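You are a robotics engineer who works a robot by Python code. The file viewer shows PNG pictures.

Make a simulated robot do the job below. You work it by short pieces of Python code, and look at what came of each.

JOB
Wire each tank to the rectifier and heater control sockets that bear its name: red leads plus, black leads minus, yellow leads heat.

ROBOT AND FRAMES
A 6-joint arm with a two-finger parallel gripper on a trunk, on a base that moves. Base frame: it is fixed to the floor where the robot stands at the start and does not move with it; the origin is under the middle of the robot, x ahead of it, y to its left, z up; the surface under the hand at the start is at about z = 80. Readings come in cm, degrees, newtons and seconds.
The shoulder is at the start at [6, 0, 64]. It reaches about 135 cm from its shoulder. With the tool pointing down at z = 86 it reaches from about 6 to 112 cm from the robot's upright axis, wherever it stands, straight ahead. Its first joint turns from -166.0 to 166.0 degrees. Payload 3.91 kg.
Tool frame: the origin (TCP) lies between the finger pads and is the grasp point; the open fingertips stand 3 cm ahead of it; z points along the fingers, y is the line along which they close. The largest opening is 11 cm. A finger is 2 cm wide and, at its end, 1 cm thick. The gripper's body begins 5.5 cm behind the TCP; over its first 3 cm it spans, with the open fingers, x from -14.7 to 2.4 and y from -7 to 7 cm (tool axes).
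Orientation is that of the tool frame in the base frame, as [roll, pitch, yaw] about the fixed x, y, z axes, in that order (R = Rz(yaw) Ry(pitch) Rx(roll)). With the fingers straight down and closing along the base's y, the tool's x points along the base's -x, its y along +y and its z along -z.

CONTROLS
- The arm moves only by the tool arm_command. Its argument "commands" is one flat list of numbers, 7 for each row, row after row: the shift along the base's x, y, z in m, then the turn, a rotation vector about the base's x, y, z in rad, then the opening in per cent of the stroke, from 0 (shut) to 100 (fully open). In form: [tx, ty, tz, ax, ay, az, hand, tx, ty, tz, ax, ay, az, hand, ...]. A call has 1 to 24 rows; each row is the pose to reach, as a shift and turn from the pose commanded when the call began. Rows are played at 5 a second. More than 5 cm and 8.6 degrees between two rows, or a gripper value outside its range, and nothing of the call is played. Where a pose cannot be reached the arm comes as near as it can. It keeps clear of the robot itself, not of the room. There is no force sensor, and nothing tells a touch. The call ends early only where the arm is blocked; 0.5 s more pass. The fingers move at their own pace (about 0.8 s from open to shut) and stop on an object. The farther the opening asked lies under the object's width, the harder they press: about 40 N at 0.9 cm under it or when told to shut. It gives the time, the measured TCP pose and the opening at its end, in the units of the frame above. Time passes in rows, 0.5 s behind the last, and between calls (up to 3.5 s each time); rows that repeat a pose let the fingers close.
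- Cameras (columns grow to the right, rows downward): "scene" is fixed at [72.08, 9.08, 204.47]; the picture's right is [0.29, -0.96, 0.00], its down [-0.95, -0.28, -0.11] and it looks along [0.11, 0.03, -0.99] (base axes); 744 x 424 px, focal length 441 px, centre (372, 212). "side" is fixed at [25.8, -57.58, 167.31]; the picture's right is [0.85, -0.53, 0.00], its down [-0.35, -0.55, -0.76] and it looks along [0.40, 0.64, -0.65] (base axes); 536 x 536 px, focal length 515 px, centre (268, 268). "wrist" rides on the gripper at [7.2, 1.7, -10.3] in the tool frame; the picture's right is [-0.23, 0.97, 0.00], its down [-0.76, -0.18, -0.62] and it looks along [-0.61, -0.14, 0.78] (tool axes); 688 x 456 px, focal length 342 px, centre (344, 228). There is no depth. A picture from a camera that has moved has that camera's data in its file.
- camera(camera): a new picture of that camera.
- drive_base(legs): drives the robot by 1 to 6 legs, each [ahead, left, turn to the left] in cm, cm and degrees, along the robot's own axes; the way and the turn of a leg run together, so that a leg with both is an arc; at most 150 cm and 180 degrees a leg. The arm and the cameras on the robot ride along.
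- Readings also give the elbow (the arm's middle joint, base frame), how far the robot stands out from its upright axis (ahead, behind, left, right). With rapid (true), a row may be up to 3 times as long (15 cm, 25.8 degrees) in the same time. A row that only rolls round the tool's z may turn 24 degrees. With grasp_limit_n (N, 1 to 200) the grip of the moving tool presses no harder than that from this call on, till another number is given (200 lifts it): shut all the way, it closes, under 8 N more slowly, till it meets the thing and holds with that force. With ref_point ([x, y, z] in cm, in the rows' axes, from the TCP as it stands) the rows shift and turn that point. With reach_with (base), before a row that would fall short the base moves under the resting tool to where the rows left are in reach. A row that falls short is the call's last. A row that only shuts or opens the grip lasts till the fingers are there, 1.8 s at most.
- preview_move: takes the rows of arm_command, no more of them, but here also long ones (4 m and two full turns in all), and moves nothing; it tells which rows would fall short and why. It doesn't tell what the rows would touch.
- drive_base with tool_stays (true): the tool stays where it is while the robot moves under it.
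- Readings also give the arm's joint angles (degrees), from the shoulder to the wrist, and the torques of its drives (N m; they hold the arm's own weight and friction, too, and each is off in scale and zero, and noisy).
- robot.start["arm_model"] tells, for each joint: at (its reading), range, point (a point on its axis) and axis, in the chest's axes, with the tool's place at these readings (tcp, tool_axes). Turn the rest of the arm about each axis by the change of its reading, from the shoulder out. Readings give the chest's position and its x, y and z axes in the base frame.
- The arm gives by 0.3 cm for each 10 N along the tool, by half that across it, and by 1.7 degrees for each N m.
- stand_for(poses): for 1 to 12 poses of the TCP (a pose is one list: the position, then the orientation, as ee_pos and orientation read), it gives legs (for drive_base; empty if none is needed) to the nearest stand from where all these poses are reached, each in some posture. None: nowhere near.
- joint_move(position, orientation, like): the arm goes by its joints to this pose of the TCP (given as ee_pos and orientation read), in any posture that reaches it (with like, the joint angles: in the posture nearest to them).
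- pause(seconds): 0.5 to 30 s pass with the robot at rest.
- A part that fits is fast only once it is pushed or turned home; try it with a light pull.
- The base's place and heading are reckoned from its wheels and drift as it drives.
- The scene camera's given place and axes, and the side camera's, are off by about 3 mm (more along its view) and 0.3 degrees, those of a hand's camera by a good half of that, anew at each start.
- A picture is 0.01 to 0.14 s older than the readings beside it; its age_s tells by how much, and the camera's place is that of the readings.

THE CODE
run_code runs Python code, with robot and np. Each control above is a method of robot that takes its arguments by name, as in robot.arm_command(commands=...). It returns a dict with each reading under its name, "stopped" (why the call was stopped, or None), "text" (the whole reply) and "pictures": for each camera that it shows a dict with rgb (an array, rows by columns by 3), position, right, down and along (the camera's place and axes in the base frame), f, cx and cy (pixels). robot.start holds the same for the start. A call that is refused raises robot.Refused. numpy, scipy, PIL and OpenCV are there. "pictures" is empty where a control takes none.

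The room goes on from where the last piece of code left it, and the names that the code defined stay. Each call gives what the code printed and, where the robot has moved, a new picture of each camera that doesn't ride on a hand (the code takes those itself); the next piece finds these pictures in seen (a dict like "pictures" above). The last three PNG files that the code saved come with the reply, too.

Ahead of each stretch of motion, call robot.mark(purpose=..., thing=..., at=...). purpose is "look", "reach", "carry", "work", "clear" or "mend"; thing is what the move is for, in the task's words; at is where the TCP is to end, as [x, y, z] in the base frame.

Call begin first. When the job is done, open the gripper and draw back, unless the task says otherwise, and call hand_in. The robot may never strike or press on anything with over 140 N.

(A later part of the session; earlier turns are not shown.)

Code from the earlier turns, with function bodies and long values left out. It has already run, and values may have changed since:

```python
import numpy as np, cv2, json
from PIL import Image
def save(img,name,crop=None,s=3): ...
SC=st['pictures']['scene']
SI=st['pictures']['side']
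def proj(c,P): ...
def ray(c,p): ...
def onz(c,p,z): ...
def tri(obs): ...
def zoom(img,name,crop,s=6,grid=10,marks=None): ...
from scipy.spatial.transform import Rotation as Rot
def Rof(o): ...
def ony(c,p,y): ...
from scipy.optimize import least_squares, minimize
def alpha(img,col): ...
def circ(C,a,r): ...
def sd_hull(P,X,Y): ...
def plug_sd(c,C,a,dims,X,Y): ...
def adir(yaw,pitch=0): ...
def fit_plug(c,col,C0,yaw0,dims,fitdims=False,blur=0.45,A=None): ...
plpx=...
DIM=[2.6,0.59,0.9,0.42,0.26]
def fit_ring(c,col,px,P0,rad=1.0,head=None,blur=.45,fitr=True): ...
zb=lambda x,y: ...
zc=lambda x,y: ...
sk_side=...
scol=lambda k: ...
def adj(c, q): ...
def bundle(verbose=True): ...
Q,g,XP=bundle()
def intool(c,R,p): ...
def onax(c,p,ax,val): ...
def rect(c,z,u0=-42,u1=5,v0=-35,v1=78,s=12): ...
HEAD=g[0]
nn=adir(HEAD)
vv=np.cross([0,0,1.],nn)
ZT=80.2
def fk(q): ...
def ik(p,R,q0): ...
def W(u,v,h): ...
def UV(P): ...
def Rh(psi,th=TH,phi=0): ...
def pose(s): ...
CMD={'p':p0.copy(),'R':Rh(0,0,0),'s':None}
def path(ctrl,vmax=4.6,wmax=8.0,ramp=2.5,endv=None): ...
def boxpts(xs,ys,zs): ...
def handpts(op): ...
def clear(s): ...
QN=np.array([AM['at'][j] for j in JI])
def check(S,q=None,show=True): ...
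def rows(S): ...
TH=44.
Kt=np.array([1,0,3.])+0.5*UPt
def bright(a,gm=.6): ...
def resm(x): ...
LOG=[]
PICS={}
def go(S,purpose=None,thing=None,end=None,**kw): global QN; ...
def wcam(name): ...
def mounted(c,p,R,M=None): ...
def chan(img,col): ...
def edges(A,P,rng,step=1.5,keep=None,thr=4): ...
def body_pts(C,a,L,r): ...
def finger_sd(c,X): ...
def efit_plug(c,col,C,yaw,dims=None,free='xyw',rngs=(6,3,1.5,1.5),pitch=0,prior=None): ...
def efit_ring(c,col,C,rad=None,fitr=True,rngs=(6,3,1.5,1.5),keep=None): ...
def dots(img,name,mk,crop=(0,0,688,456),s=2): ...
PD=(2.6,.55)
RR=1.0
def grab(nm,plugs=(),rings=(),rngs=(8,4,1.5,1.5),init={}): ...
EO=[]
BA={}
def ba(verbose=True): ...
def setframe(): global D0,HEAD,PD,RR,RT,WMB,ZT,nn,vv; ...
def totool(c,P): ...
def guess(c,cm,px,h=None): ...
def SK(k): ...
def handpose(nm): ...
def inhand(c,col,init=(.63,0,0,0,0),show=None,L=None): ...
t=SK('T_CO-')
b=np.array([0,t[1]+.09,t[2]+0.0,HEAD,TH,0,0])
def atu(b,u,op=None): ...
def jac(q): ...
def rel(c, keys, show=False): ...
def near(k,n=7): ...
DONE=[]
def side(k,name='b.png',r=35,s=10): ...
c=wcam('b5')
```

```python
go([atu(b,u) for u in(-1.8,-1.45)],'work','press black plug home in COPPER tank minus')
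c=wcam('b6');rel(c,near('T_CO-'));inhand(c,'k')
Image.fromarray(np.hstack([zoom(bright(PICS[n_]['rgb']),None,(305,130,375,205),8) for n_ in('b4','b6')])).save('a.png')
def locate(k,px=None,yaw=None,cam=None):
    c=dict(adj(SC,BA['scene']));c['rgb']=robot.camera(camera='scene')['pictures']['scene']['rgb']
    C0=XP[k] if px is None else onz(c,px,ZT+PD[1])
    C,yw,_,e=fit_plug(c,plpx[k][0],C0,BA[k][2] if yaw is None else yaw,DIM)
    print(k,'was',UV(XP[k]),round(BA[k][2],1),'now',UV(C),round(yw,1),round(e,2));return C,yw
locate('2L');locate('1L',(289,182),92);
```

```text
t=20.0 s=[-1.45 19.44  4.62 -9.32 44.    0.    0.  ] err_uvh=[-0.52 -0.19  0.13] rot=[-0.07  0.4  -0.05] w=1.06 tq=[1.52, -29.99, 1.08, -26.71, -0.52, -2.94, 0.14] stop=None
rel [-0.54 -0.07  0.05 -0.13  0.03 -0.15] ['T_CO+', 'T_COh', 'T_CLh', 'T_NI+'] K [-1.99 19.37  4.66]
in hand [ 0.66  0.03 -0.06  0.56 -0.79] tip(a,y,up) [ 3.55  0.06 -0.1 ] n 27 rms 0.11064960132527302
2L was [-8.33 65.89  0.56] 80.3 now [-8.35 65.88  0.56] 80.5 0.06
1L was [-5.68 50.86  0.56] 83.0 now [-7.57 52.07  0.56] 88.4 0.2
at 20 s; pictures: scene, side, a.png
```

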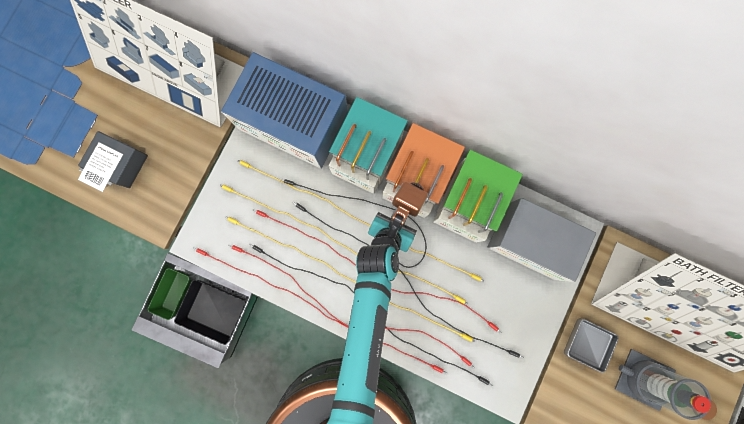

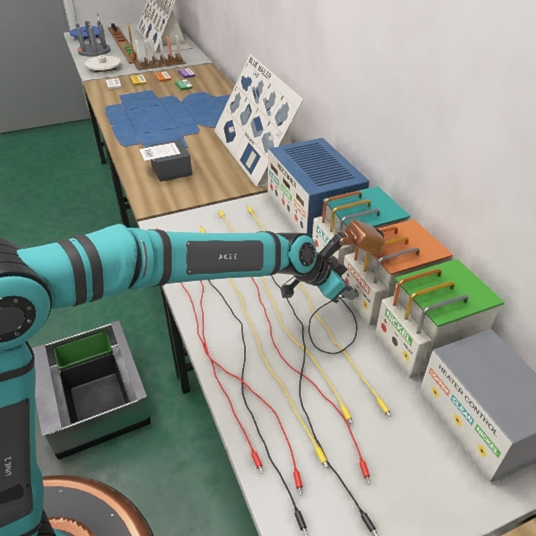

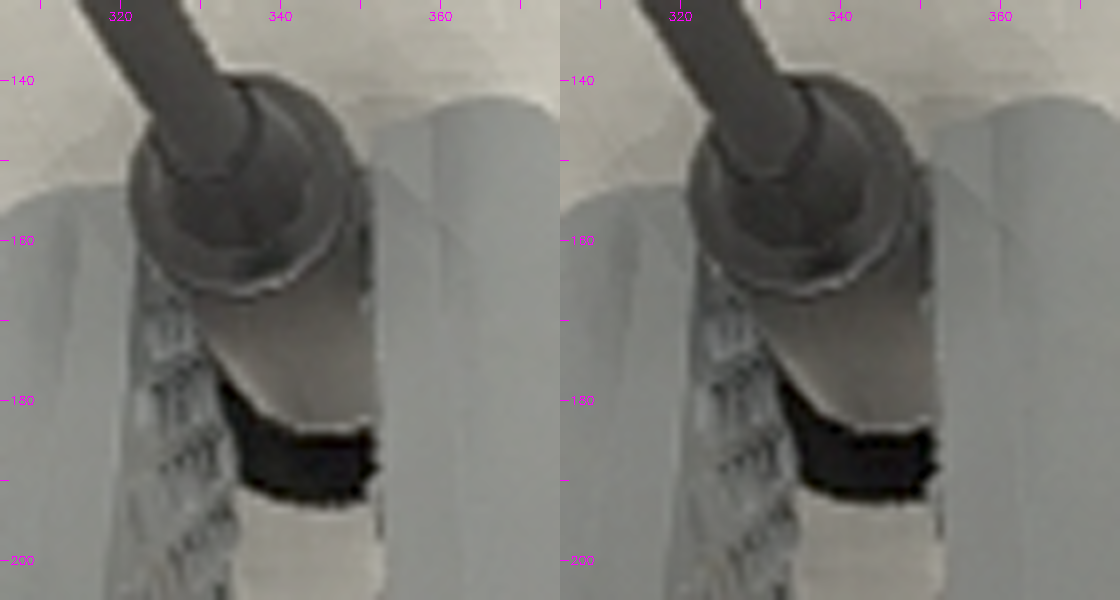

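```python
DONE.append('T_CO-')
OP=23
def gstate(C,yaw,phi=0,op=OP,back=2.05):
    K=UV(C+adir(yaw)*(PD[0]/2-back));return np.array([K[0],K[1],.6,yaw,TH,phi,op])
def hover(gs,h=3.8):
    s=gs.copy();s[2]=h;a=adir(gs[3]);s[0]-=.5*(a@nn);s[1]-=.5*(a@vv);return s
def release(un):
    # unload and open, still at the socket
    s=CMD['s'].copy();s[0]=un;s[6]=OP;return [s]
def travel(s0,hv,mid=None,h=13):
    up=s0+[-2.5,0,5,0,0,0,0];e=hv.copy();e[2]=hv[2]+5
    m=(s0+hv)/2;m[0]=min(m[0],-13);m[2]=h
    return path([s0,up]+([m] if mid is None else mid)+[e,hv])
C,yw=XP['2L'],BA['2L'][2];gs=gstate(C,yw);hv=hover(gs)
R1=release(-1.95);go(R1,'clear','black plug in COPPER tank minus')
S=travel(R1[-1],hv);check(S)
go(S,'reach','left plug of the rearmost yellow lead',end=gs)
def look(nm,k,C,yw,rngs=(12,6,3,1.5,1.5),out='a.png'):
    c=wcam(nm);cm=mounted(c,*c['cmd'],WMB);col=plpx[k][0];C=np.r_[C[:2],ZT+PD[1]]
    x,E,e=efit_plug(cm,col,C,yw,free='xyw',rngs=rngs);print(k,'fit',UV(x[:3]),round(x[3],1),e,'shift',UV(x[:3])-UV(C))
    x2,_,e2=efit_plug(cm,col,x[:3],x[3],free='xyzwp',rngs=(1.5,1.5));print('   free',UV(x2[:3]),x2[3:5],e2)
    dots(c['rgb'],out,E,(144,0,544,230),3);return x[:3],x[3],E
C,yw,E=look('c1','2L',C,yw)
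```

```text
t=20.9 s=[-1.95 19.44  4.62 -9.32 44.    0.   23.  ] err_uvh=[ 0.03 -0.12 -0.01] rot=[ 0.07 -0.   -0.01] w=2.59 tq=[-0.56, -33.78, 1.7, -21.36, -0.28, -0.91, 0.16] stop=None
15 rows; q [-24.  30.  77.  45.  54. -78.] min [-24.   6.  77. -28.  24. -78.] max [ -7.  30. 106.  45.  55.  38.] step [ 2.  4.  5.  9.  5. 13.] 
  clear(box,table) {'finger': (1.03, 3.3), 'body': (2.8, 8.3), 'copper': (2.17, 18.1), 'cam': (8.61, 7.02), 'wrist': (3.56, 11.29)}
t=24.5 s=[-8.33 64.73  3.8  80.35 44.    0.   23.  ] err_uvh=[ 0.07 -0.11  0.05] rot=[-0.   -0.29 -0.02] w=2.59 tq=[-0.05, -51.0, 1.36, -21.63, 1.08, -0.37, 0.13] stop=None
2L fit [-8.51 66.03  0.56] 80.2 (0.13, 72, 72) shift [-0.19  0.14  0.  ]
   free [-8.52 65.94  0.62] [80.05 -0.81] (0.1, 72, 72)
at 24 s; pictures: scene, side, a.png
```

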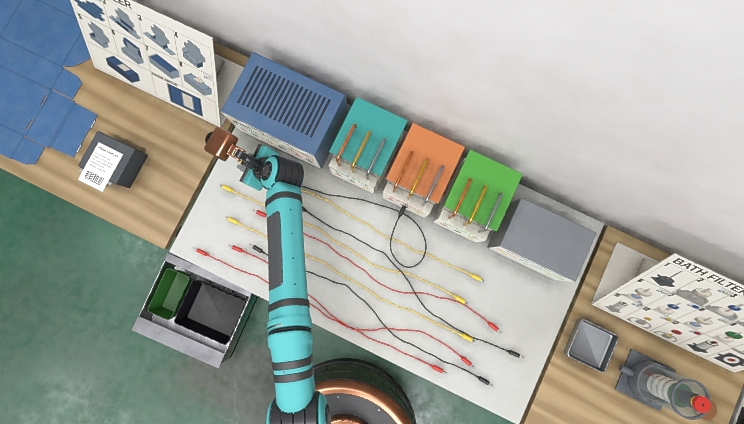

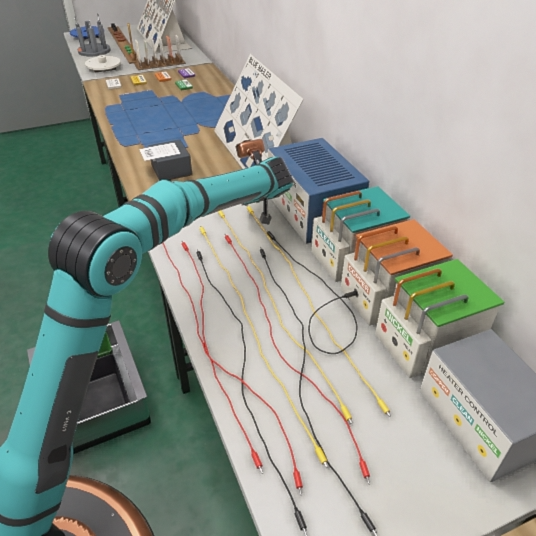

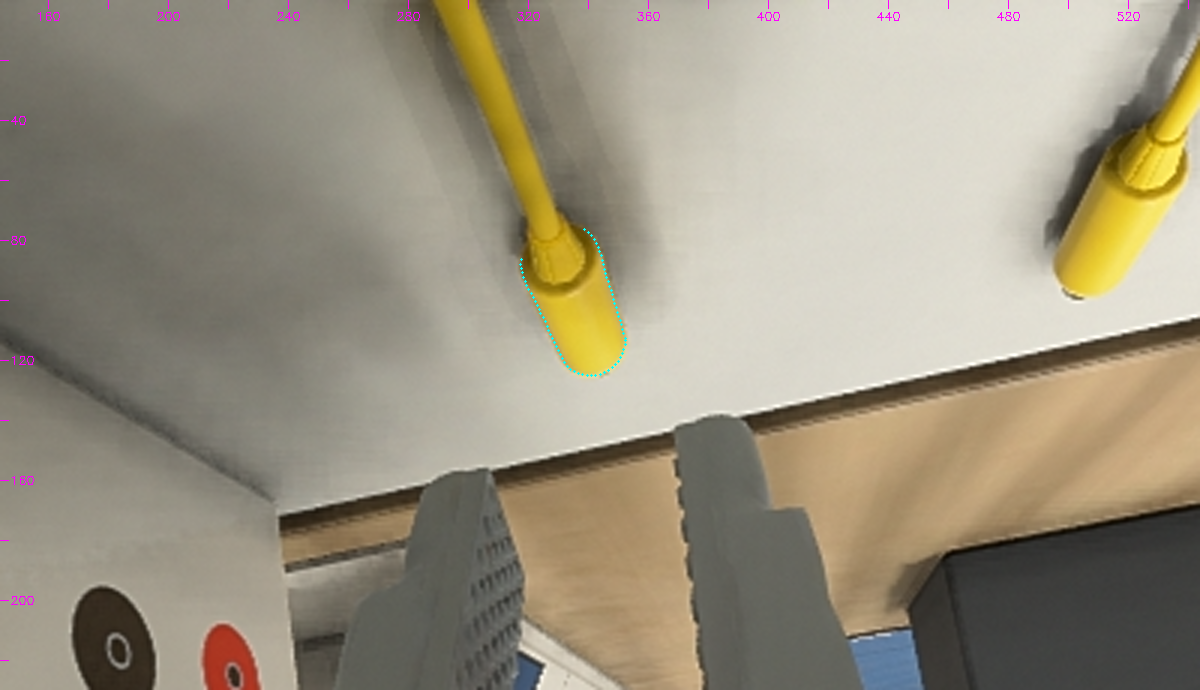

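```python
EO.append(('c1','2L',E))
mk=grab('c1',['4L'],['R_CL-'],(8,4,1.5,1.5))
camof=ba(False);print(BA['g'],BA['Pc1'],BA['tool']);setframe()
C,yw,E=look('c1','2L',C,yw,rngs=(3,1.5,1.5),out=None)
def grip(gs,thing):
    s0=CMD['s'].copy();gs=gs.copy();gs[6]=s0[6]
    S=path([s0,gs+[0,0,1.3,0,0,0,0],gs],vmax=1.7,ramp=1.5,endv=2.5)
    S=np.vstack([S,np.r_[gs[:6],0]]);check(S)
    return go(S,'reach',thing)
gs=gstate(C,yw);grip(gs,'left plug of the rearmost yellow lead')
c=wcam('c2');IH=inhand(c,'y',show='a.png')
```

```text
c1 4L [-16.94  67.44   0.56] 81.2456373497744 (0.44, 83, 83)
c1 R_CL- [-0.   66.23  4.49] 1.073 (0.09, 75, 75)
[-9.2  87.42 84.47 79.85  1.05  0.57  2.76] [ 0.03 -0.04  0.02 -0.05 -0.17 -0.01] [ 0.06  0.03 -0.02]
2L fit [-8.37 65.84  0.57] 80.3 (0.12, 72, 72) shift [-0.01 -0.03  0.  ]
   free [-8.37 65.86  0.57] [80.22 -0.41] (0.11, 72, 72)
5 rows; q [-24.  31.  79.  47.  52. -80.] min [-24.  30.  78.  45.  52. -80.] max [-24.  31.  79.  47.  54. -78.] step [0. 1. 1. 1. 1. 1.] 
  clear(box,table) {'finger': (5.47, 0.1), 'body': (2.71, 5.1), 'copper': (4.41, 14.9), 'cam': (8.54, 3.82), 'wrist': (2.3, 8.09)}
t=26.1 s=[-8.37 65.17  0.6  80.32 44.    0.    0.  ] err_uvh=[-0.05 -0.2   0.01] rot=[-0.1  -0.07  0.11] w=1.02 tq=[-0.69, -52.0, 1.16, -21.52, 0.97, -0.13, 0.15] stop=None
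in hand [ 0.56  0.04  0.03 -0.01  0.87] tip(a,y,up) [3.44 0.04 0.07] n 43 rms 0.3900566264195796
at 26 s; pictures: scene, side, a.png
```

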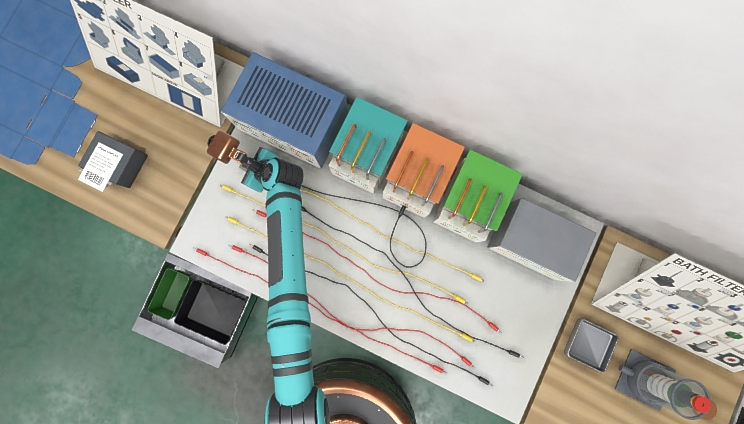

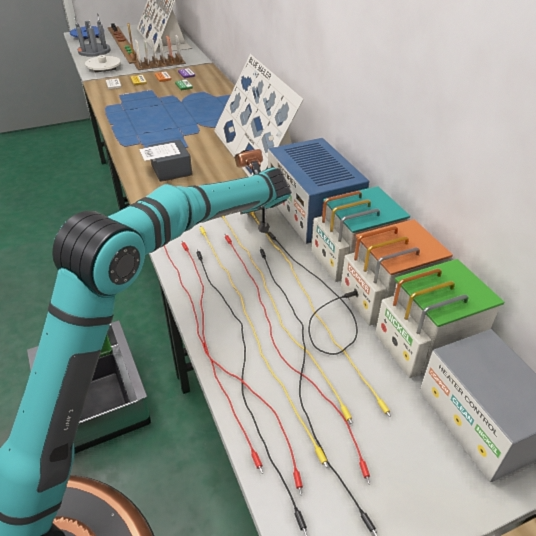

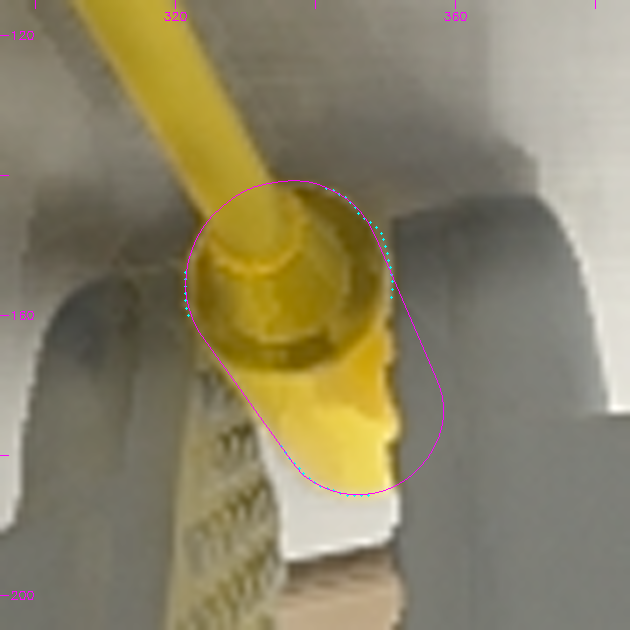

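```python
def carry(k,thing,mid=None,h=15,uo=-13,lift=None):
    t=SK(k);s0=CMD['s'].copy();e=np.array([-4.6,t[1]+DV,t[2],HEAD,TH,0,0])
    m=(s0+e)/2;m[0]=min(m[0],uo);m[2]=h;m[3]=HEAD+.35*(s0[3]-HEAD)
    sg=np.sign(e[1]-s0[1])
    up=s0+([0,0,7,0,0,0,0] if lift is None else lift)
    S=path([s0,up]+([m] if mid is None else mid)+[e+[-6,0,4.5,0,0,0,0],e+[-2,0,0,0,0,0,0],e],endv=3.5);check(S)
    return go(S,'carry',thing,end=atu(e,-2))
DV=.04
def aim(nm,k,col,out='a.png'):
    c=wcam(nm);d=rel(c,near(k,8));x,tip=inhand(c,col)
    t=SK(k);K=CMD['s'][:3]+d[:3]
    print('socket',t,'K offset',K[1:]-t[1:],'tip offset',K[1:]+tip[1:]-t[1:])
    cm=mounted(c,*c['cmd'],WMB)
    a=zoom(c['rgb'],None,(0,0,688,300),2,grid=0,marks=[proj(cm,XP[j]) for j in near(k,8)+[k]])
    z=zoom(bright(c['rgb'],.75),None,(290,125,400,215),6,grid=0,marks=[proj(cm,XP[k])])
    Image.fromarray(np.vstack([a,np.pad(z,((0,0),(0,a.shape[1]-z.shape[1]),(0,0)))])).save(out)
    return d,x,tip
carry('T_COh','yellow lead to COPPER tank HEAT',lift=[-1.5,0,7,0,0,0,0],uo=-15,h=17)
d,x,tip=aim('c3','T_COh','y')
```

```text
17 rows; q [ -4.   7. 110. -25.  22.  33.] min [-24.   0.  79. -25.  22. -80.] max [ -4.  31. 112.  47.  52.  33.] step [ 3.  5.  4.  8.  4. 12.] 
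  clear(box,table) {'finger': (3.16, 1.22), 'body': (3.12, 6.22), 'copper': (2.93, 16.02), 'cam': (8.99, 4.94), 'wrist': (3.05, 9.21)}
t=30.4 s=[-4.6  15.08  4.62 -9.2  44.    0.    0.  ] err_uvh=[-0.07 -0.12  0.16] rot=[ 0.07 -0.   -0.03] w=1.02 tq=[0.11, -29.98, 1.39, -21.7, -0.16, -0.97, 0.23] stop=None
rel [-0.14 -0.11  0.03  0.05 -0.22 -0.15] ['T_NI+', 'T_CO+', 'T_NI-', 'T_CLh', 'T_NIh'] K [-4.74 14.97  4.65]
in hand [ 0.66  0.02 -0.01  0.08  0.46] tip(a,y,up) [3.54 0.03 0.01] n 32 rms 0.34271195978246255
socket [ 0.   15.04  4.62] K offset [-0.07  0.03] tip offset [-0.04  0.05]
at 31 s; pictures: scene, side, a.png
```

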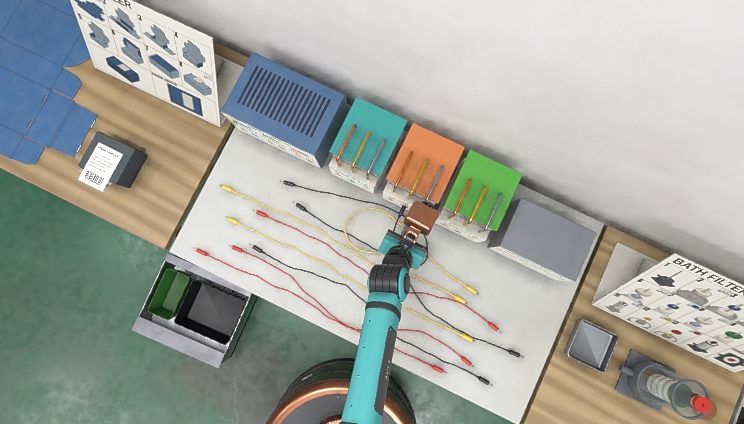

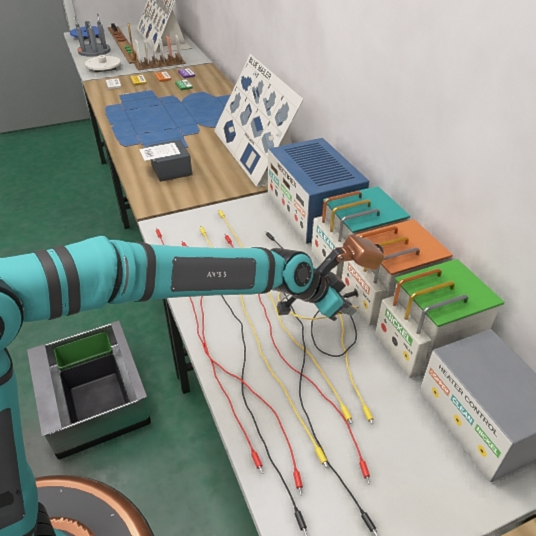

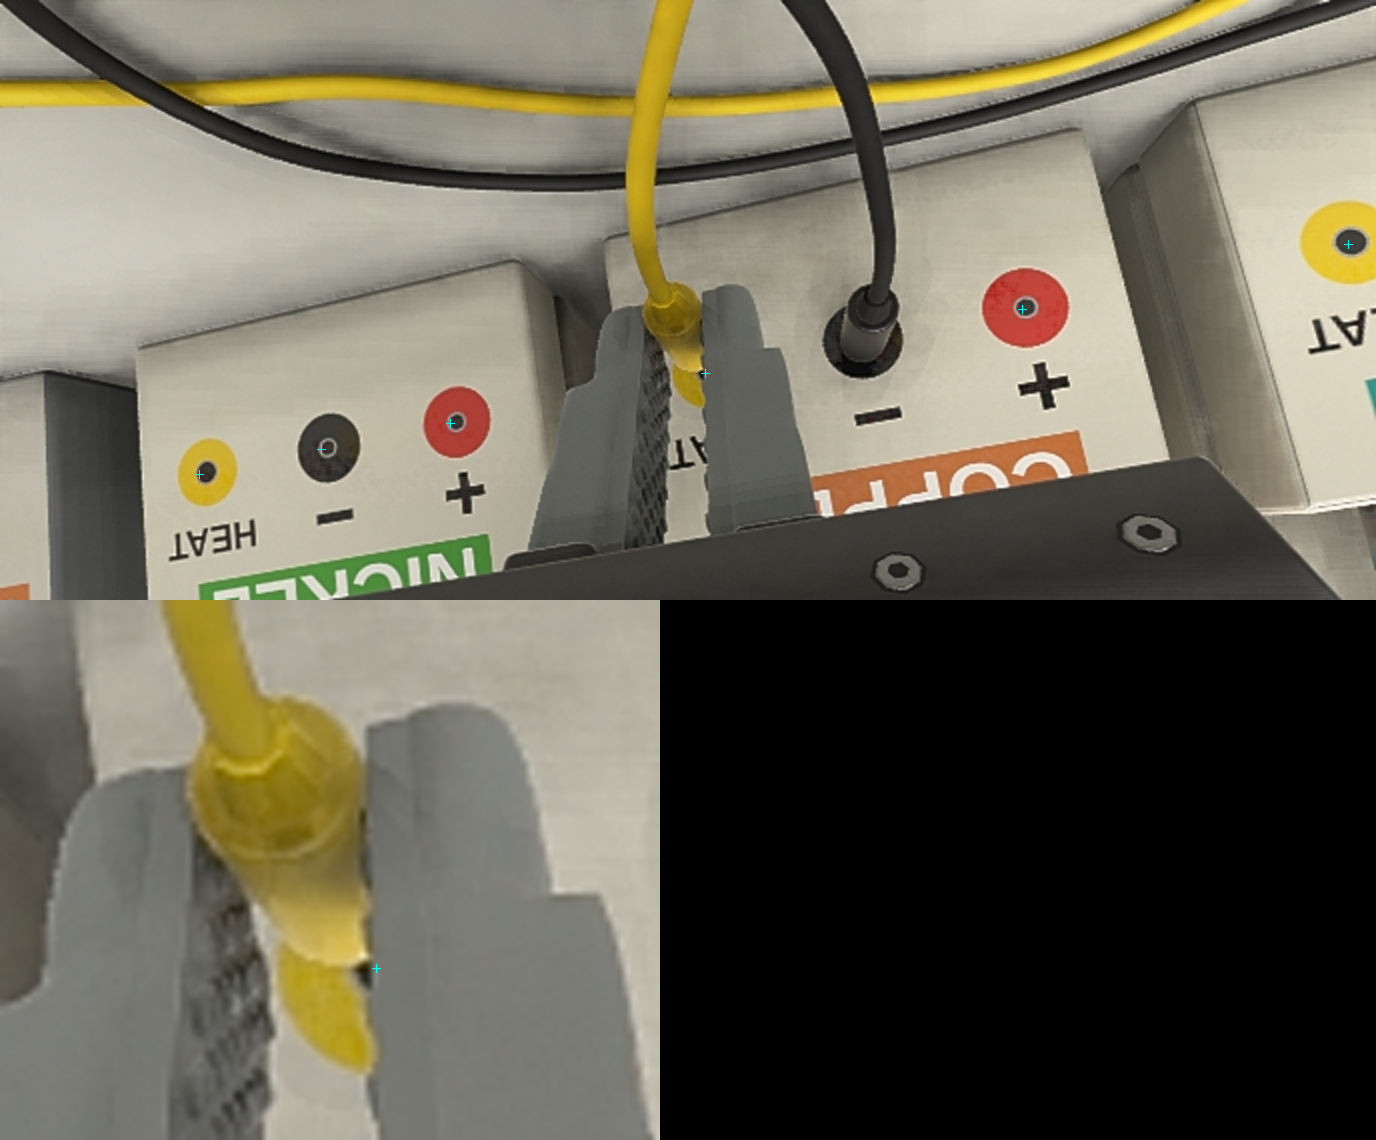

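```python
def plug_in(k,thing,d,x,dv,dh,nm,over=.42,pull=.2):
    global UN
    b=CMD['s'].copy();b[1]+=dv;b[2]+=dh
    UN=-(x[0]+PD[0]/2)-d[0]
    r0=LOG[-1][1];us=list(np.linspace(b[0],UN-.9,4)[1:])+[UN-.5,UN-.15,UN+.15,UN+over]
    r=go([atu(b,u) for u in us],'work',thing+': press home')
    c=wcam(nm+'h');d1=rel(c,near(k,8));Kh=CMD['s'][0]+d1[0]
    print('seated K',round(Kh,2),'expected',round(-(x[0]+PD[0]/2),2))
    if r['stopped'] or abs(Kh+x[0]+PD[0]/2)>.2:
        print('NOT SEATED AS EXPECTED');ok=False;c2=c
    else:
        UN=Kh-.05-d[0]
        go([atu(b,UN),atu(b,UN-pull)],'work',thing+': light pull')
        c2=wcam(nm+'p');d2=rel(c2,near(k,8));Kp=CMD['s'][0]+d2[0];ok=Kp>Kh-.14
        print('after pull K',round(Kp,2),'HOLDS' if ok else 'MOVED')
        if ok: DONE.append(k)
    Image.fromarray(np.hstack([zoom(bright(q['rgb'],.75),None,(300,125,380,210),6,grid=0) for q in(c,c2)])).save('b.png')
    return ok
plug_in('T_COh','yellow plug in COPPER tank HEAT',d,x,.06,-.06,'c4')
```

```text
t=32.6 s=[-1.47 15.14  4.56 -9.2  44.    0.    0.  ] err_uvh=[-0.46 -0.18  0.1 ] rot=[-0.07  0.7  -0.17] w=1.02 tq=[0.63, -29.5, 1.29, -27.01, -0.64, -3.93, 0.22] stop=None
rel [-0.63 -0.1   0.05 -0.08  0.15 -0.34] ['T_NI+', 'T_CO+'] K [-2.11 15.03  4.61]
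seated K -2.11 expected -2.04
t=33.3 s=[-2.21 15.14  4.56 -9.2  44.    0.    0.  ] err_uvh=[ 0.01 -0.18  0.16] rot=[-0.07 -0.4  -0.27] w=1.02 tq=[-2.65, -30.46, 1.16, -17.0, 0.87, -0.11, -0.21] stop=None
rel [ 0.09 -0.11  0.02  0.01 -0.58 -0.22] ['T_NI+', 'T_CO+', 'T_NI-', 'T_NIh'] K [-2.12 15.02  4.58]
after pull K -2.12 HOLDS
at 33 s; pictures: scene, side, b.png
```

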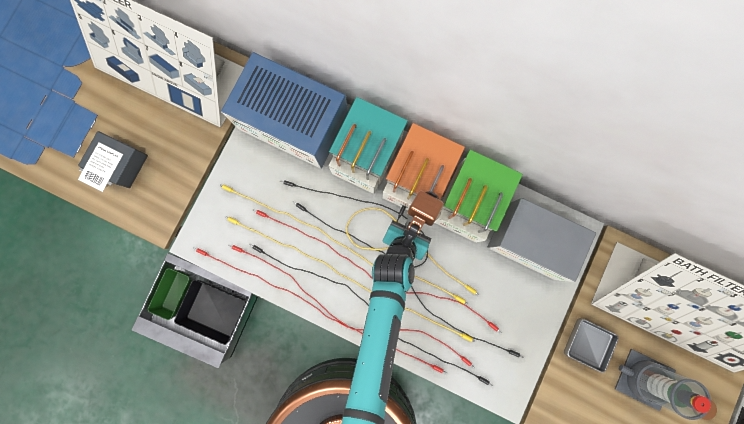

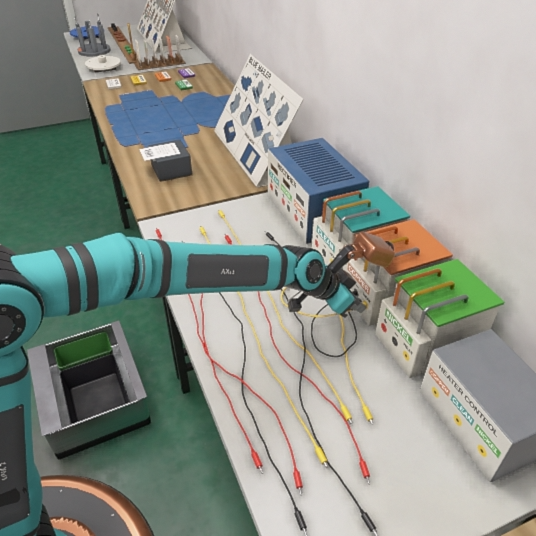

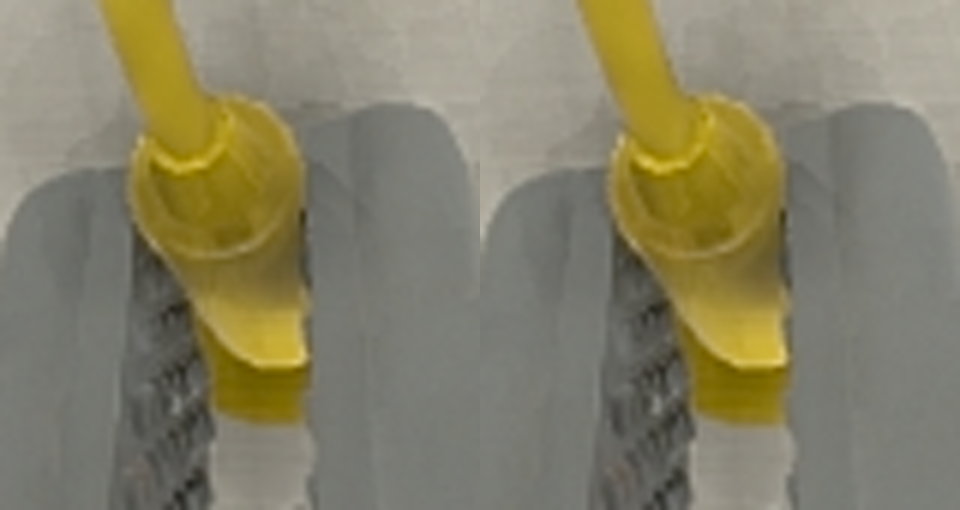

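```python
C,yw=locate('1L',(289,183),88);locate('2R',(471,290),-118)
for dy,ph in[(0,0),(-4,0),(-5,-2),(-4,-3)]:
    gs=gstate(C,yw,ph);gs[3]+=dy;print(dy,ph,{k:np.round(v_,2).tolist() for k,v_ in clear(gs).items()})
zoom(seen['scene']['rgb'],'a.png',(220,140,540,340),4);
```

```text
1L was [-5.66 50.77  0.57] 83.0 now [-7.89 51.85  0.57] 89.3 0.19
2R was [-8.86 -7.37  0.57] -99.4 now [-12.61  -7.61   0.57] -107.8 0.06
0 0 {'finger': [4.18, 0.1], 'body': [0.79, 5.1], 'copper': [3.07, 14.9], 'cam': [5.6, 3.82], 'wrist': [0.25, 8.09]}
-4 0 {'finger': [4.57, 0.1], 'body': [1.45, 5.1], 'copper': [3.45, 14.9], 'cam': [6.72, 3.82], 'wrist': [1.28, 8.09]}
-5 -2 {'finger': [4.87, 0.02], 'body': [1.91, 4.9], 'copper': [4.11, 14.75], 'cam': [7.17, 3.71], 'wrist': [2.15, 8.08]}
-4 -3 {'finger': [4.87, -0.02], 'body': [1.88, 4.8], 'copper': [4.29, 14.67], 'cam': [6.97, 3.65], 'wrist': [2.19, 8.08]}
at 33 s; pictures: a.png
```

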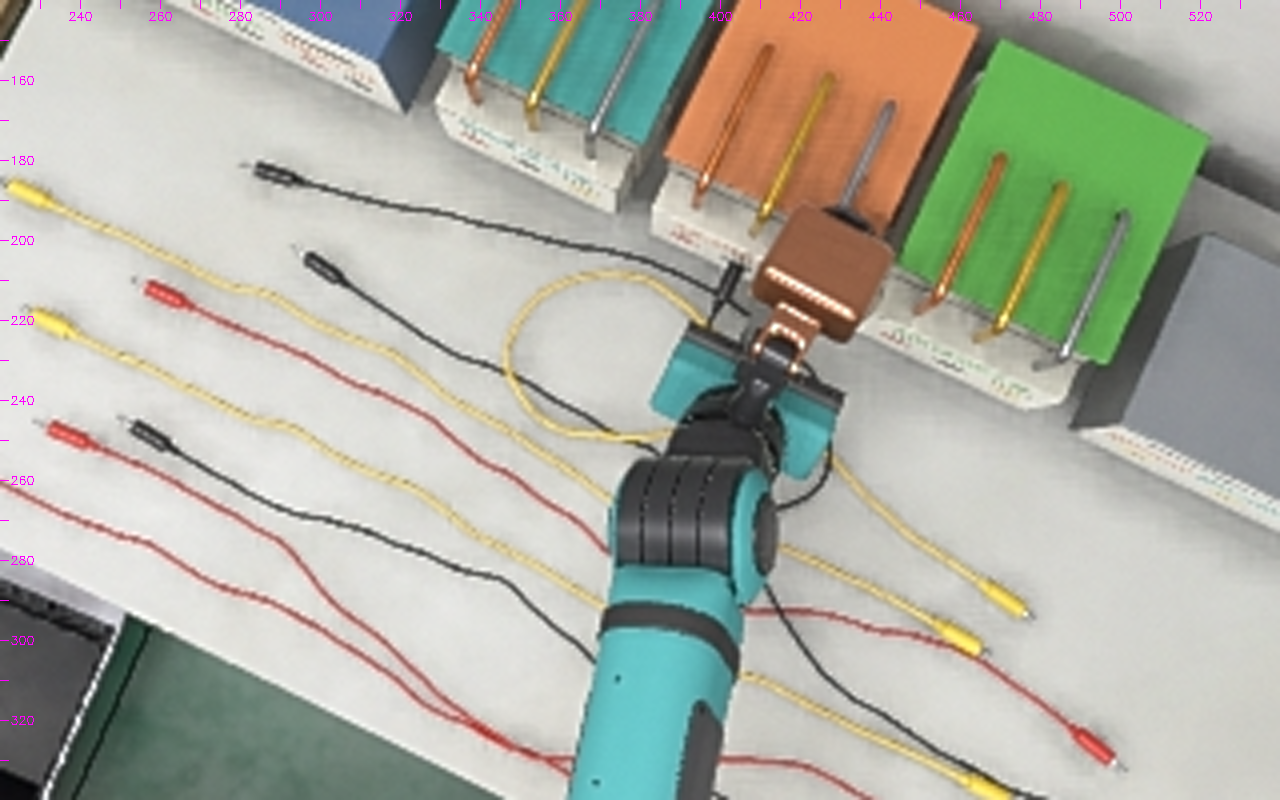

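```python
def next_plug(k,C,yw,thing,last,nm,dy=0,mid=None,h=13,op=OP,hh=3.8):
    gs=gstate(C,yw,op=op);gs[3]+=dy;hv=hover(gs,hh)
    R1=release(UN);S=travel(R1[-1],hv,mid,h);check(S)
    go(R1,'clear',last)
    go(S,'reach',thing,end=gs)
    return look(nm,k,C,yw)
C,yw,E=next_plug('1L',C,yw,'free plug of the COPPER black lead','yellow plug in COPPER tank HEAT','d1',dy=-4)
```

```text
15 rows; q [-15.  25.  85.  48.  62. -91.] min [-15.   4.  85. -25.  22. -91.] max [ -3.  25. 107.  48.  62.  32.] step [ 1.  4.  4. 12.  5. 16.] 
  clear(box,table) {'finger': (1.12, 3.3), 'body': (1.5, 8.3), 'copper': (2.18, 18.1), 'cam': (6.68, 7.02), 'wrist': (2.1, 11.29)}
t=34.1 s=[-2.01 15.14  4.56 -9.2  44.    0.   23.  ] err_uvh=[ 0.06 -0.2   0.08] rot=[-0.29  0.1  -0.18] w=2.5 tq=[0.3, -32.43, 1.79, -21.44, -0.07, -0.85, 0.2] stop=None
t=37.7 s=[-7.75 50.69  3.8  85.31 44.    0.   23.  ] err_uvh=[ 0.01  0.06 -0.06] rot=[-0.2  -0.02  0.19] w=2.5 tq=[-0.35, -46.18, 1.73, -21.49, 1.2, -0.06, 0.22] stop=None
1L fit [-7.9  52.07  0.57] 90.0 (0.37, 71, 71) shift [-0.01  0.22  0.  ]
   free [-7.91 51.61  0.8 ] [89.34 -1.13] (0.14, 72, 72)
at 38 s; pictures: scene, side, a.png
```

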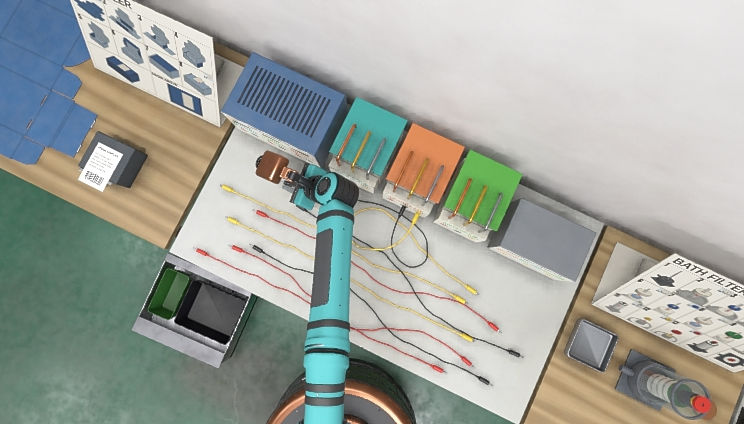

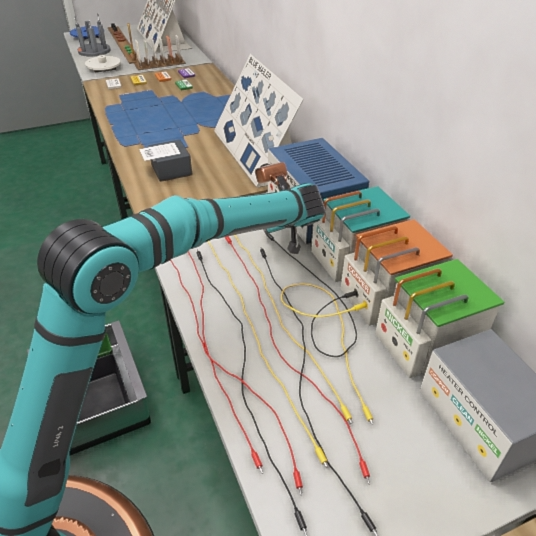

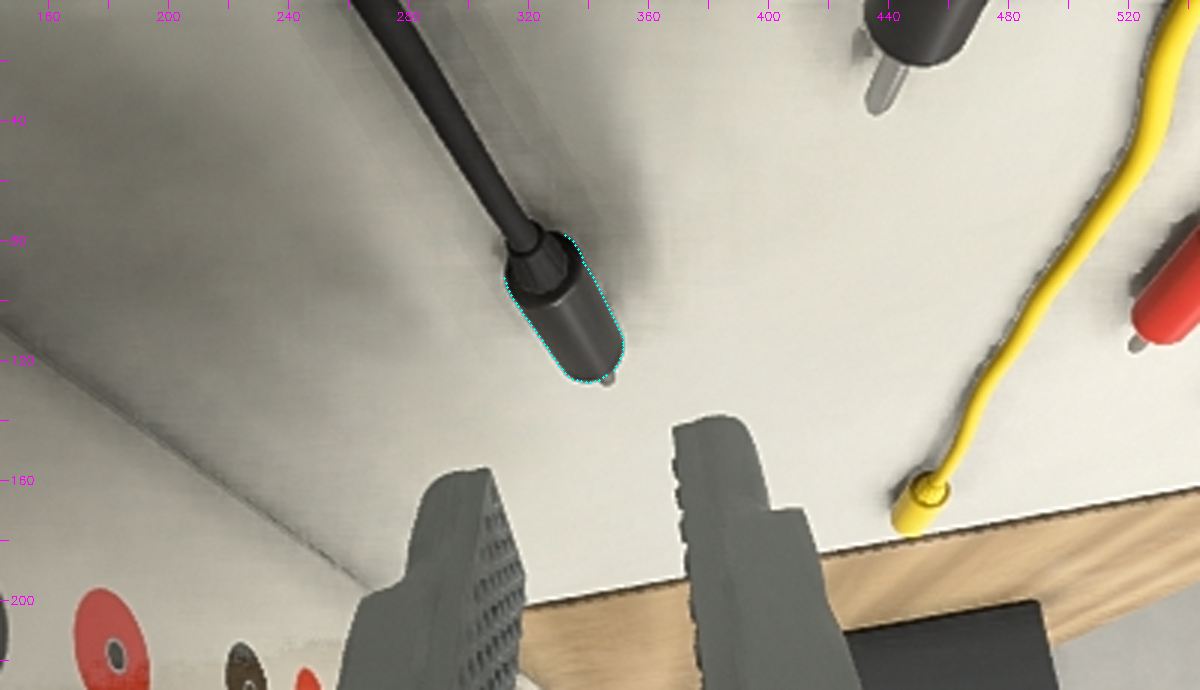

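```python
gs=gstate(C-adir(yw)*.08,yw);gs[3]=86
r=grip(gs,'free plug of the COPPER black lead')
c=wcam('d2');IH=inhand(c,'k',show='b.png')
assert .9<r['gripper_width']<1.2
t=SK('R_CO-');s0=CMD['s'].copy();e=np.array([-4.6,t[1]+.08,t[2],HEAD,TH,0,0])
S=path([s0,s0+[-1,0,4,-6,0,0,0],[-9.5,49.5,7,25,TH,0,0],e+[-3,0,.8,0,0,0,0],e],endv=3.5);check(S)
go(S,'carry','black lead to rectifier COPPER minus',end=atu(e,-2))
d,x,tip=aim('d3','R_CO-','k')
```

```text
5 rows; q [-16.  27.  87.  49.  60. -93.] min [-16.  25.  85.  48.  60. -93.] max [-15.  27.  87.  49.  62. -91.] step [0. 1. 1. 0. 1. 1.] 
  clear(box,table) {'finger': (4.49, 0.1), 'body': (1.32, 5.1), 'copper': (3.37, 14.9), 'cam': (6.52, 3.82), 'wrist': (1.09, 8.09)}
t=39.3 s=[-7.78 51.33  0.6  86.   44.    0.    0.  ] err_uvh=[-0.05 -0.03  0.03] rot=[-0.21  0.05 -0.03] w=1.08 tq=[0.39, -45.33, 1.2, -19.45, 0.76, 0.16, 0.15] stop=None
in hand [ 0.62  0.02 -0.02 -0.55  0.62] tip(a,y,up) [ 3.49 -0.01  0.01] n 27 rms 0.06557080685855354
15 rows; q [-29.  21.  92. -43.  39.  65.] min [-29.  15.  87. -43.  23. -93.] max [-16.  26.  98.  49.  60.  65.] step [ 1.  2.  2. 16.  6. 21.] 
  clear(box,table) {'finger': (3.16, 1.06), 'body': (1.9, 6.06), 'copper': (3.29, 15.86), 'cam': (7.32, 4.78), 'wrist': (2.01, 9.05)}
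t=42.8 s=[-4.6  48.54  4.62 -9.2  44.    0.    0.  ] err_uvh=[-0.04 -0.04 -0.08] rot=[ 0.   0.1 -0.1] w=1.08 tq=[-0.04, -42.94, 1.36, -21.65, -0.62, -0.45, 0.2] stop=None
rel [-0.23  0.04 -0.14  0.15 -0.42  0.25] ['R_CO+', 'R_NI-', 'T_CL+', 'R_NI+', 'T_CL-', 'R_CL-', 'T_CLh'] K [-4.83 48.57  4.48]
in hand [ 0.55  0.04 -0.05  0.42 -0.58] tip(a,y,up) [ 3.43  0.06 -0.08] n 31 rms 0.5023596369430346
socket [-0.   48.46  4.62] K offset [ 0.12 -0.14] tip offset [ 0.18 -0.21]
at 43 s; pictures: scene, side, b.png, a.png
```

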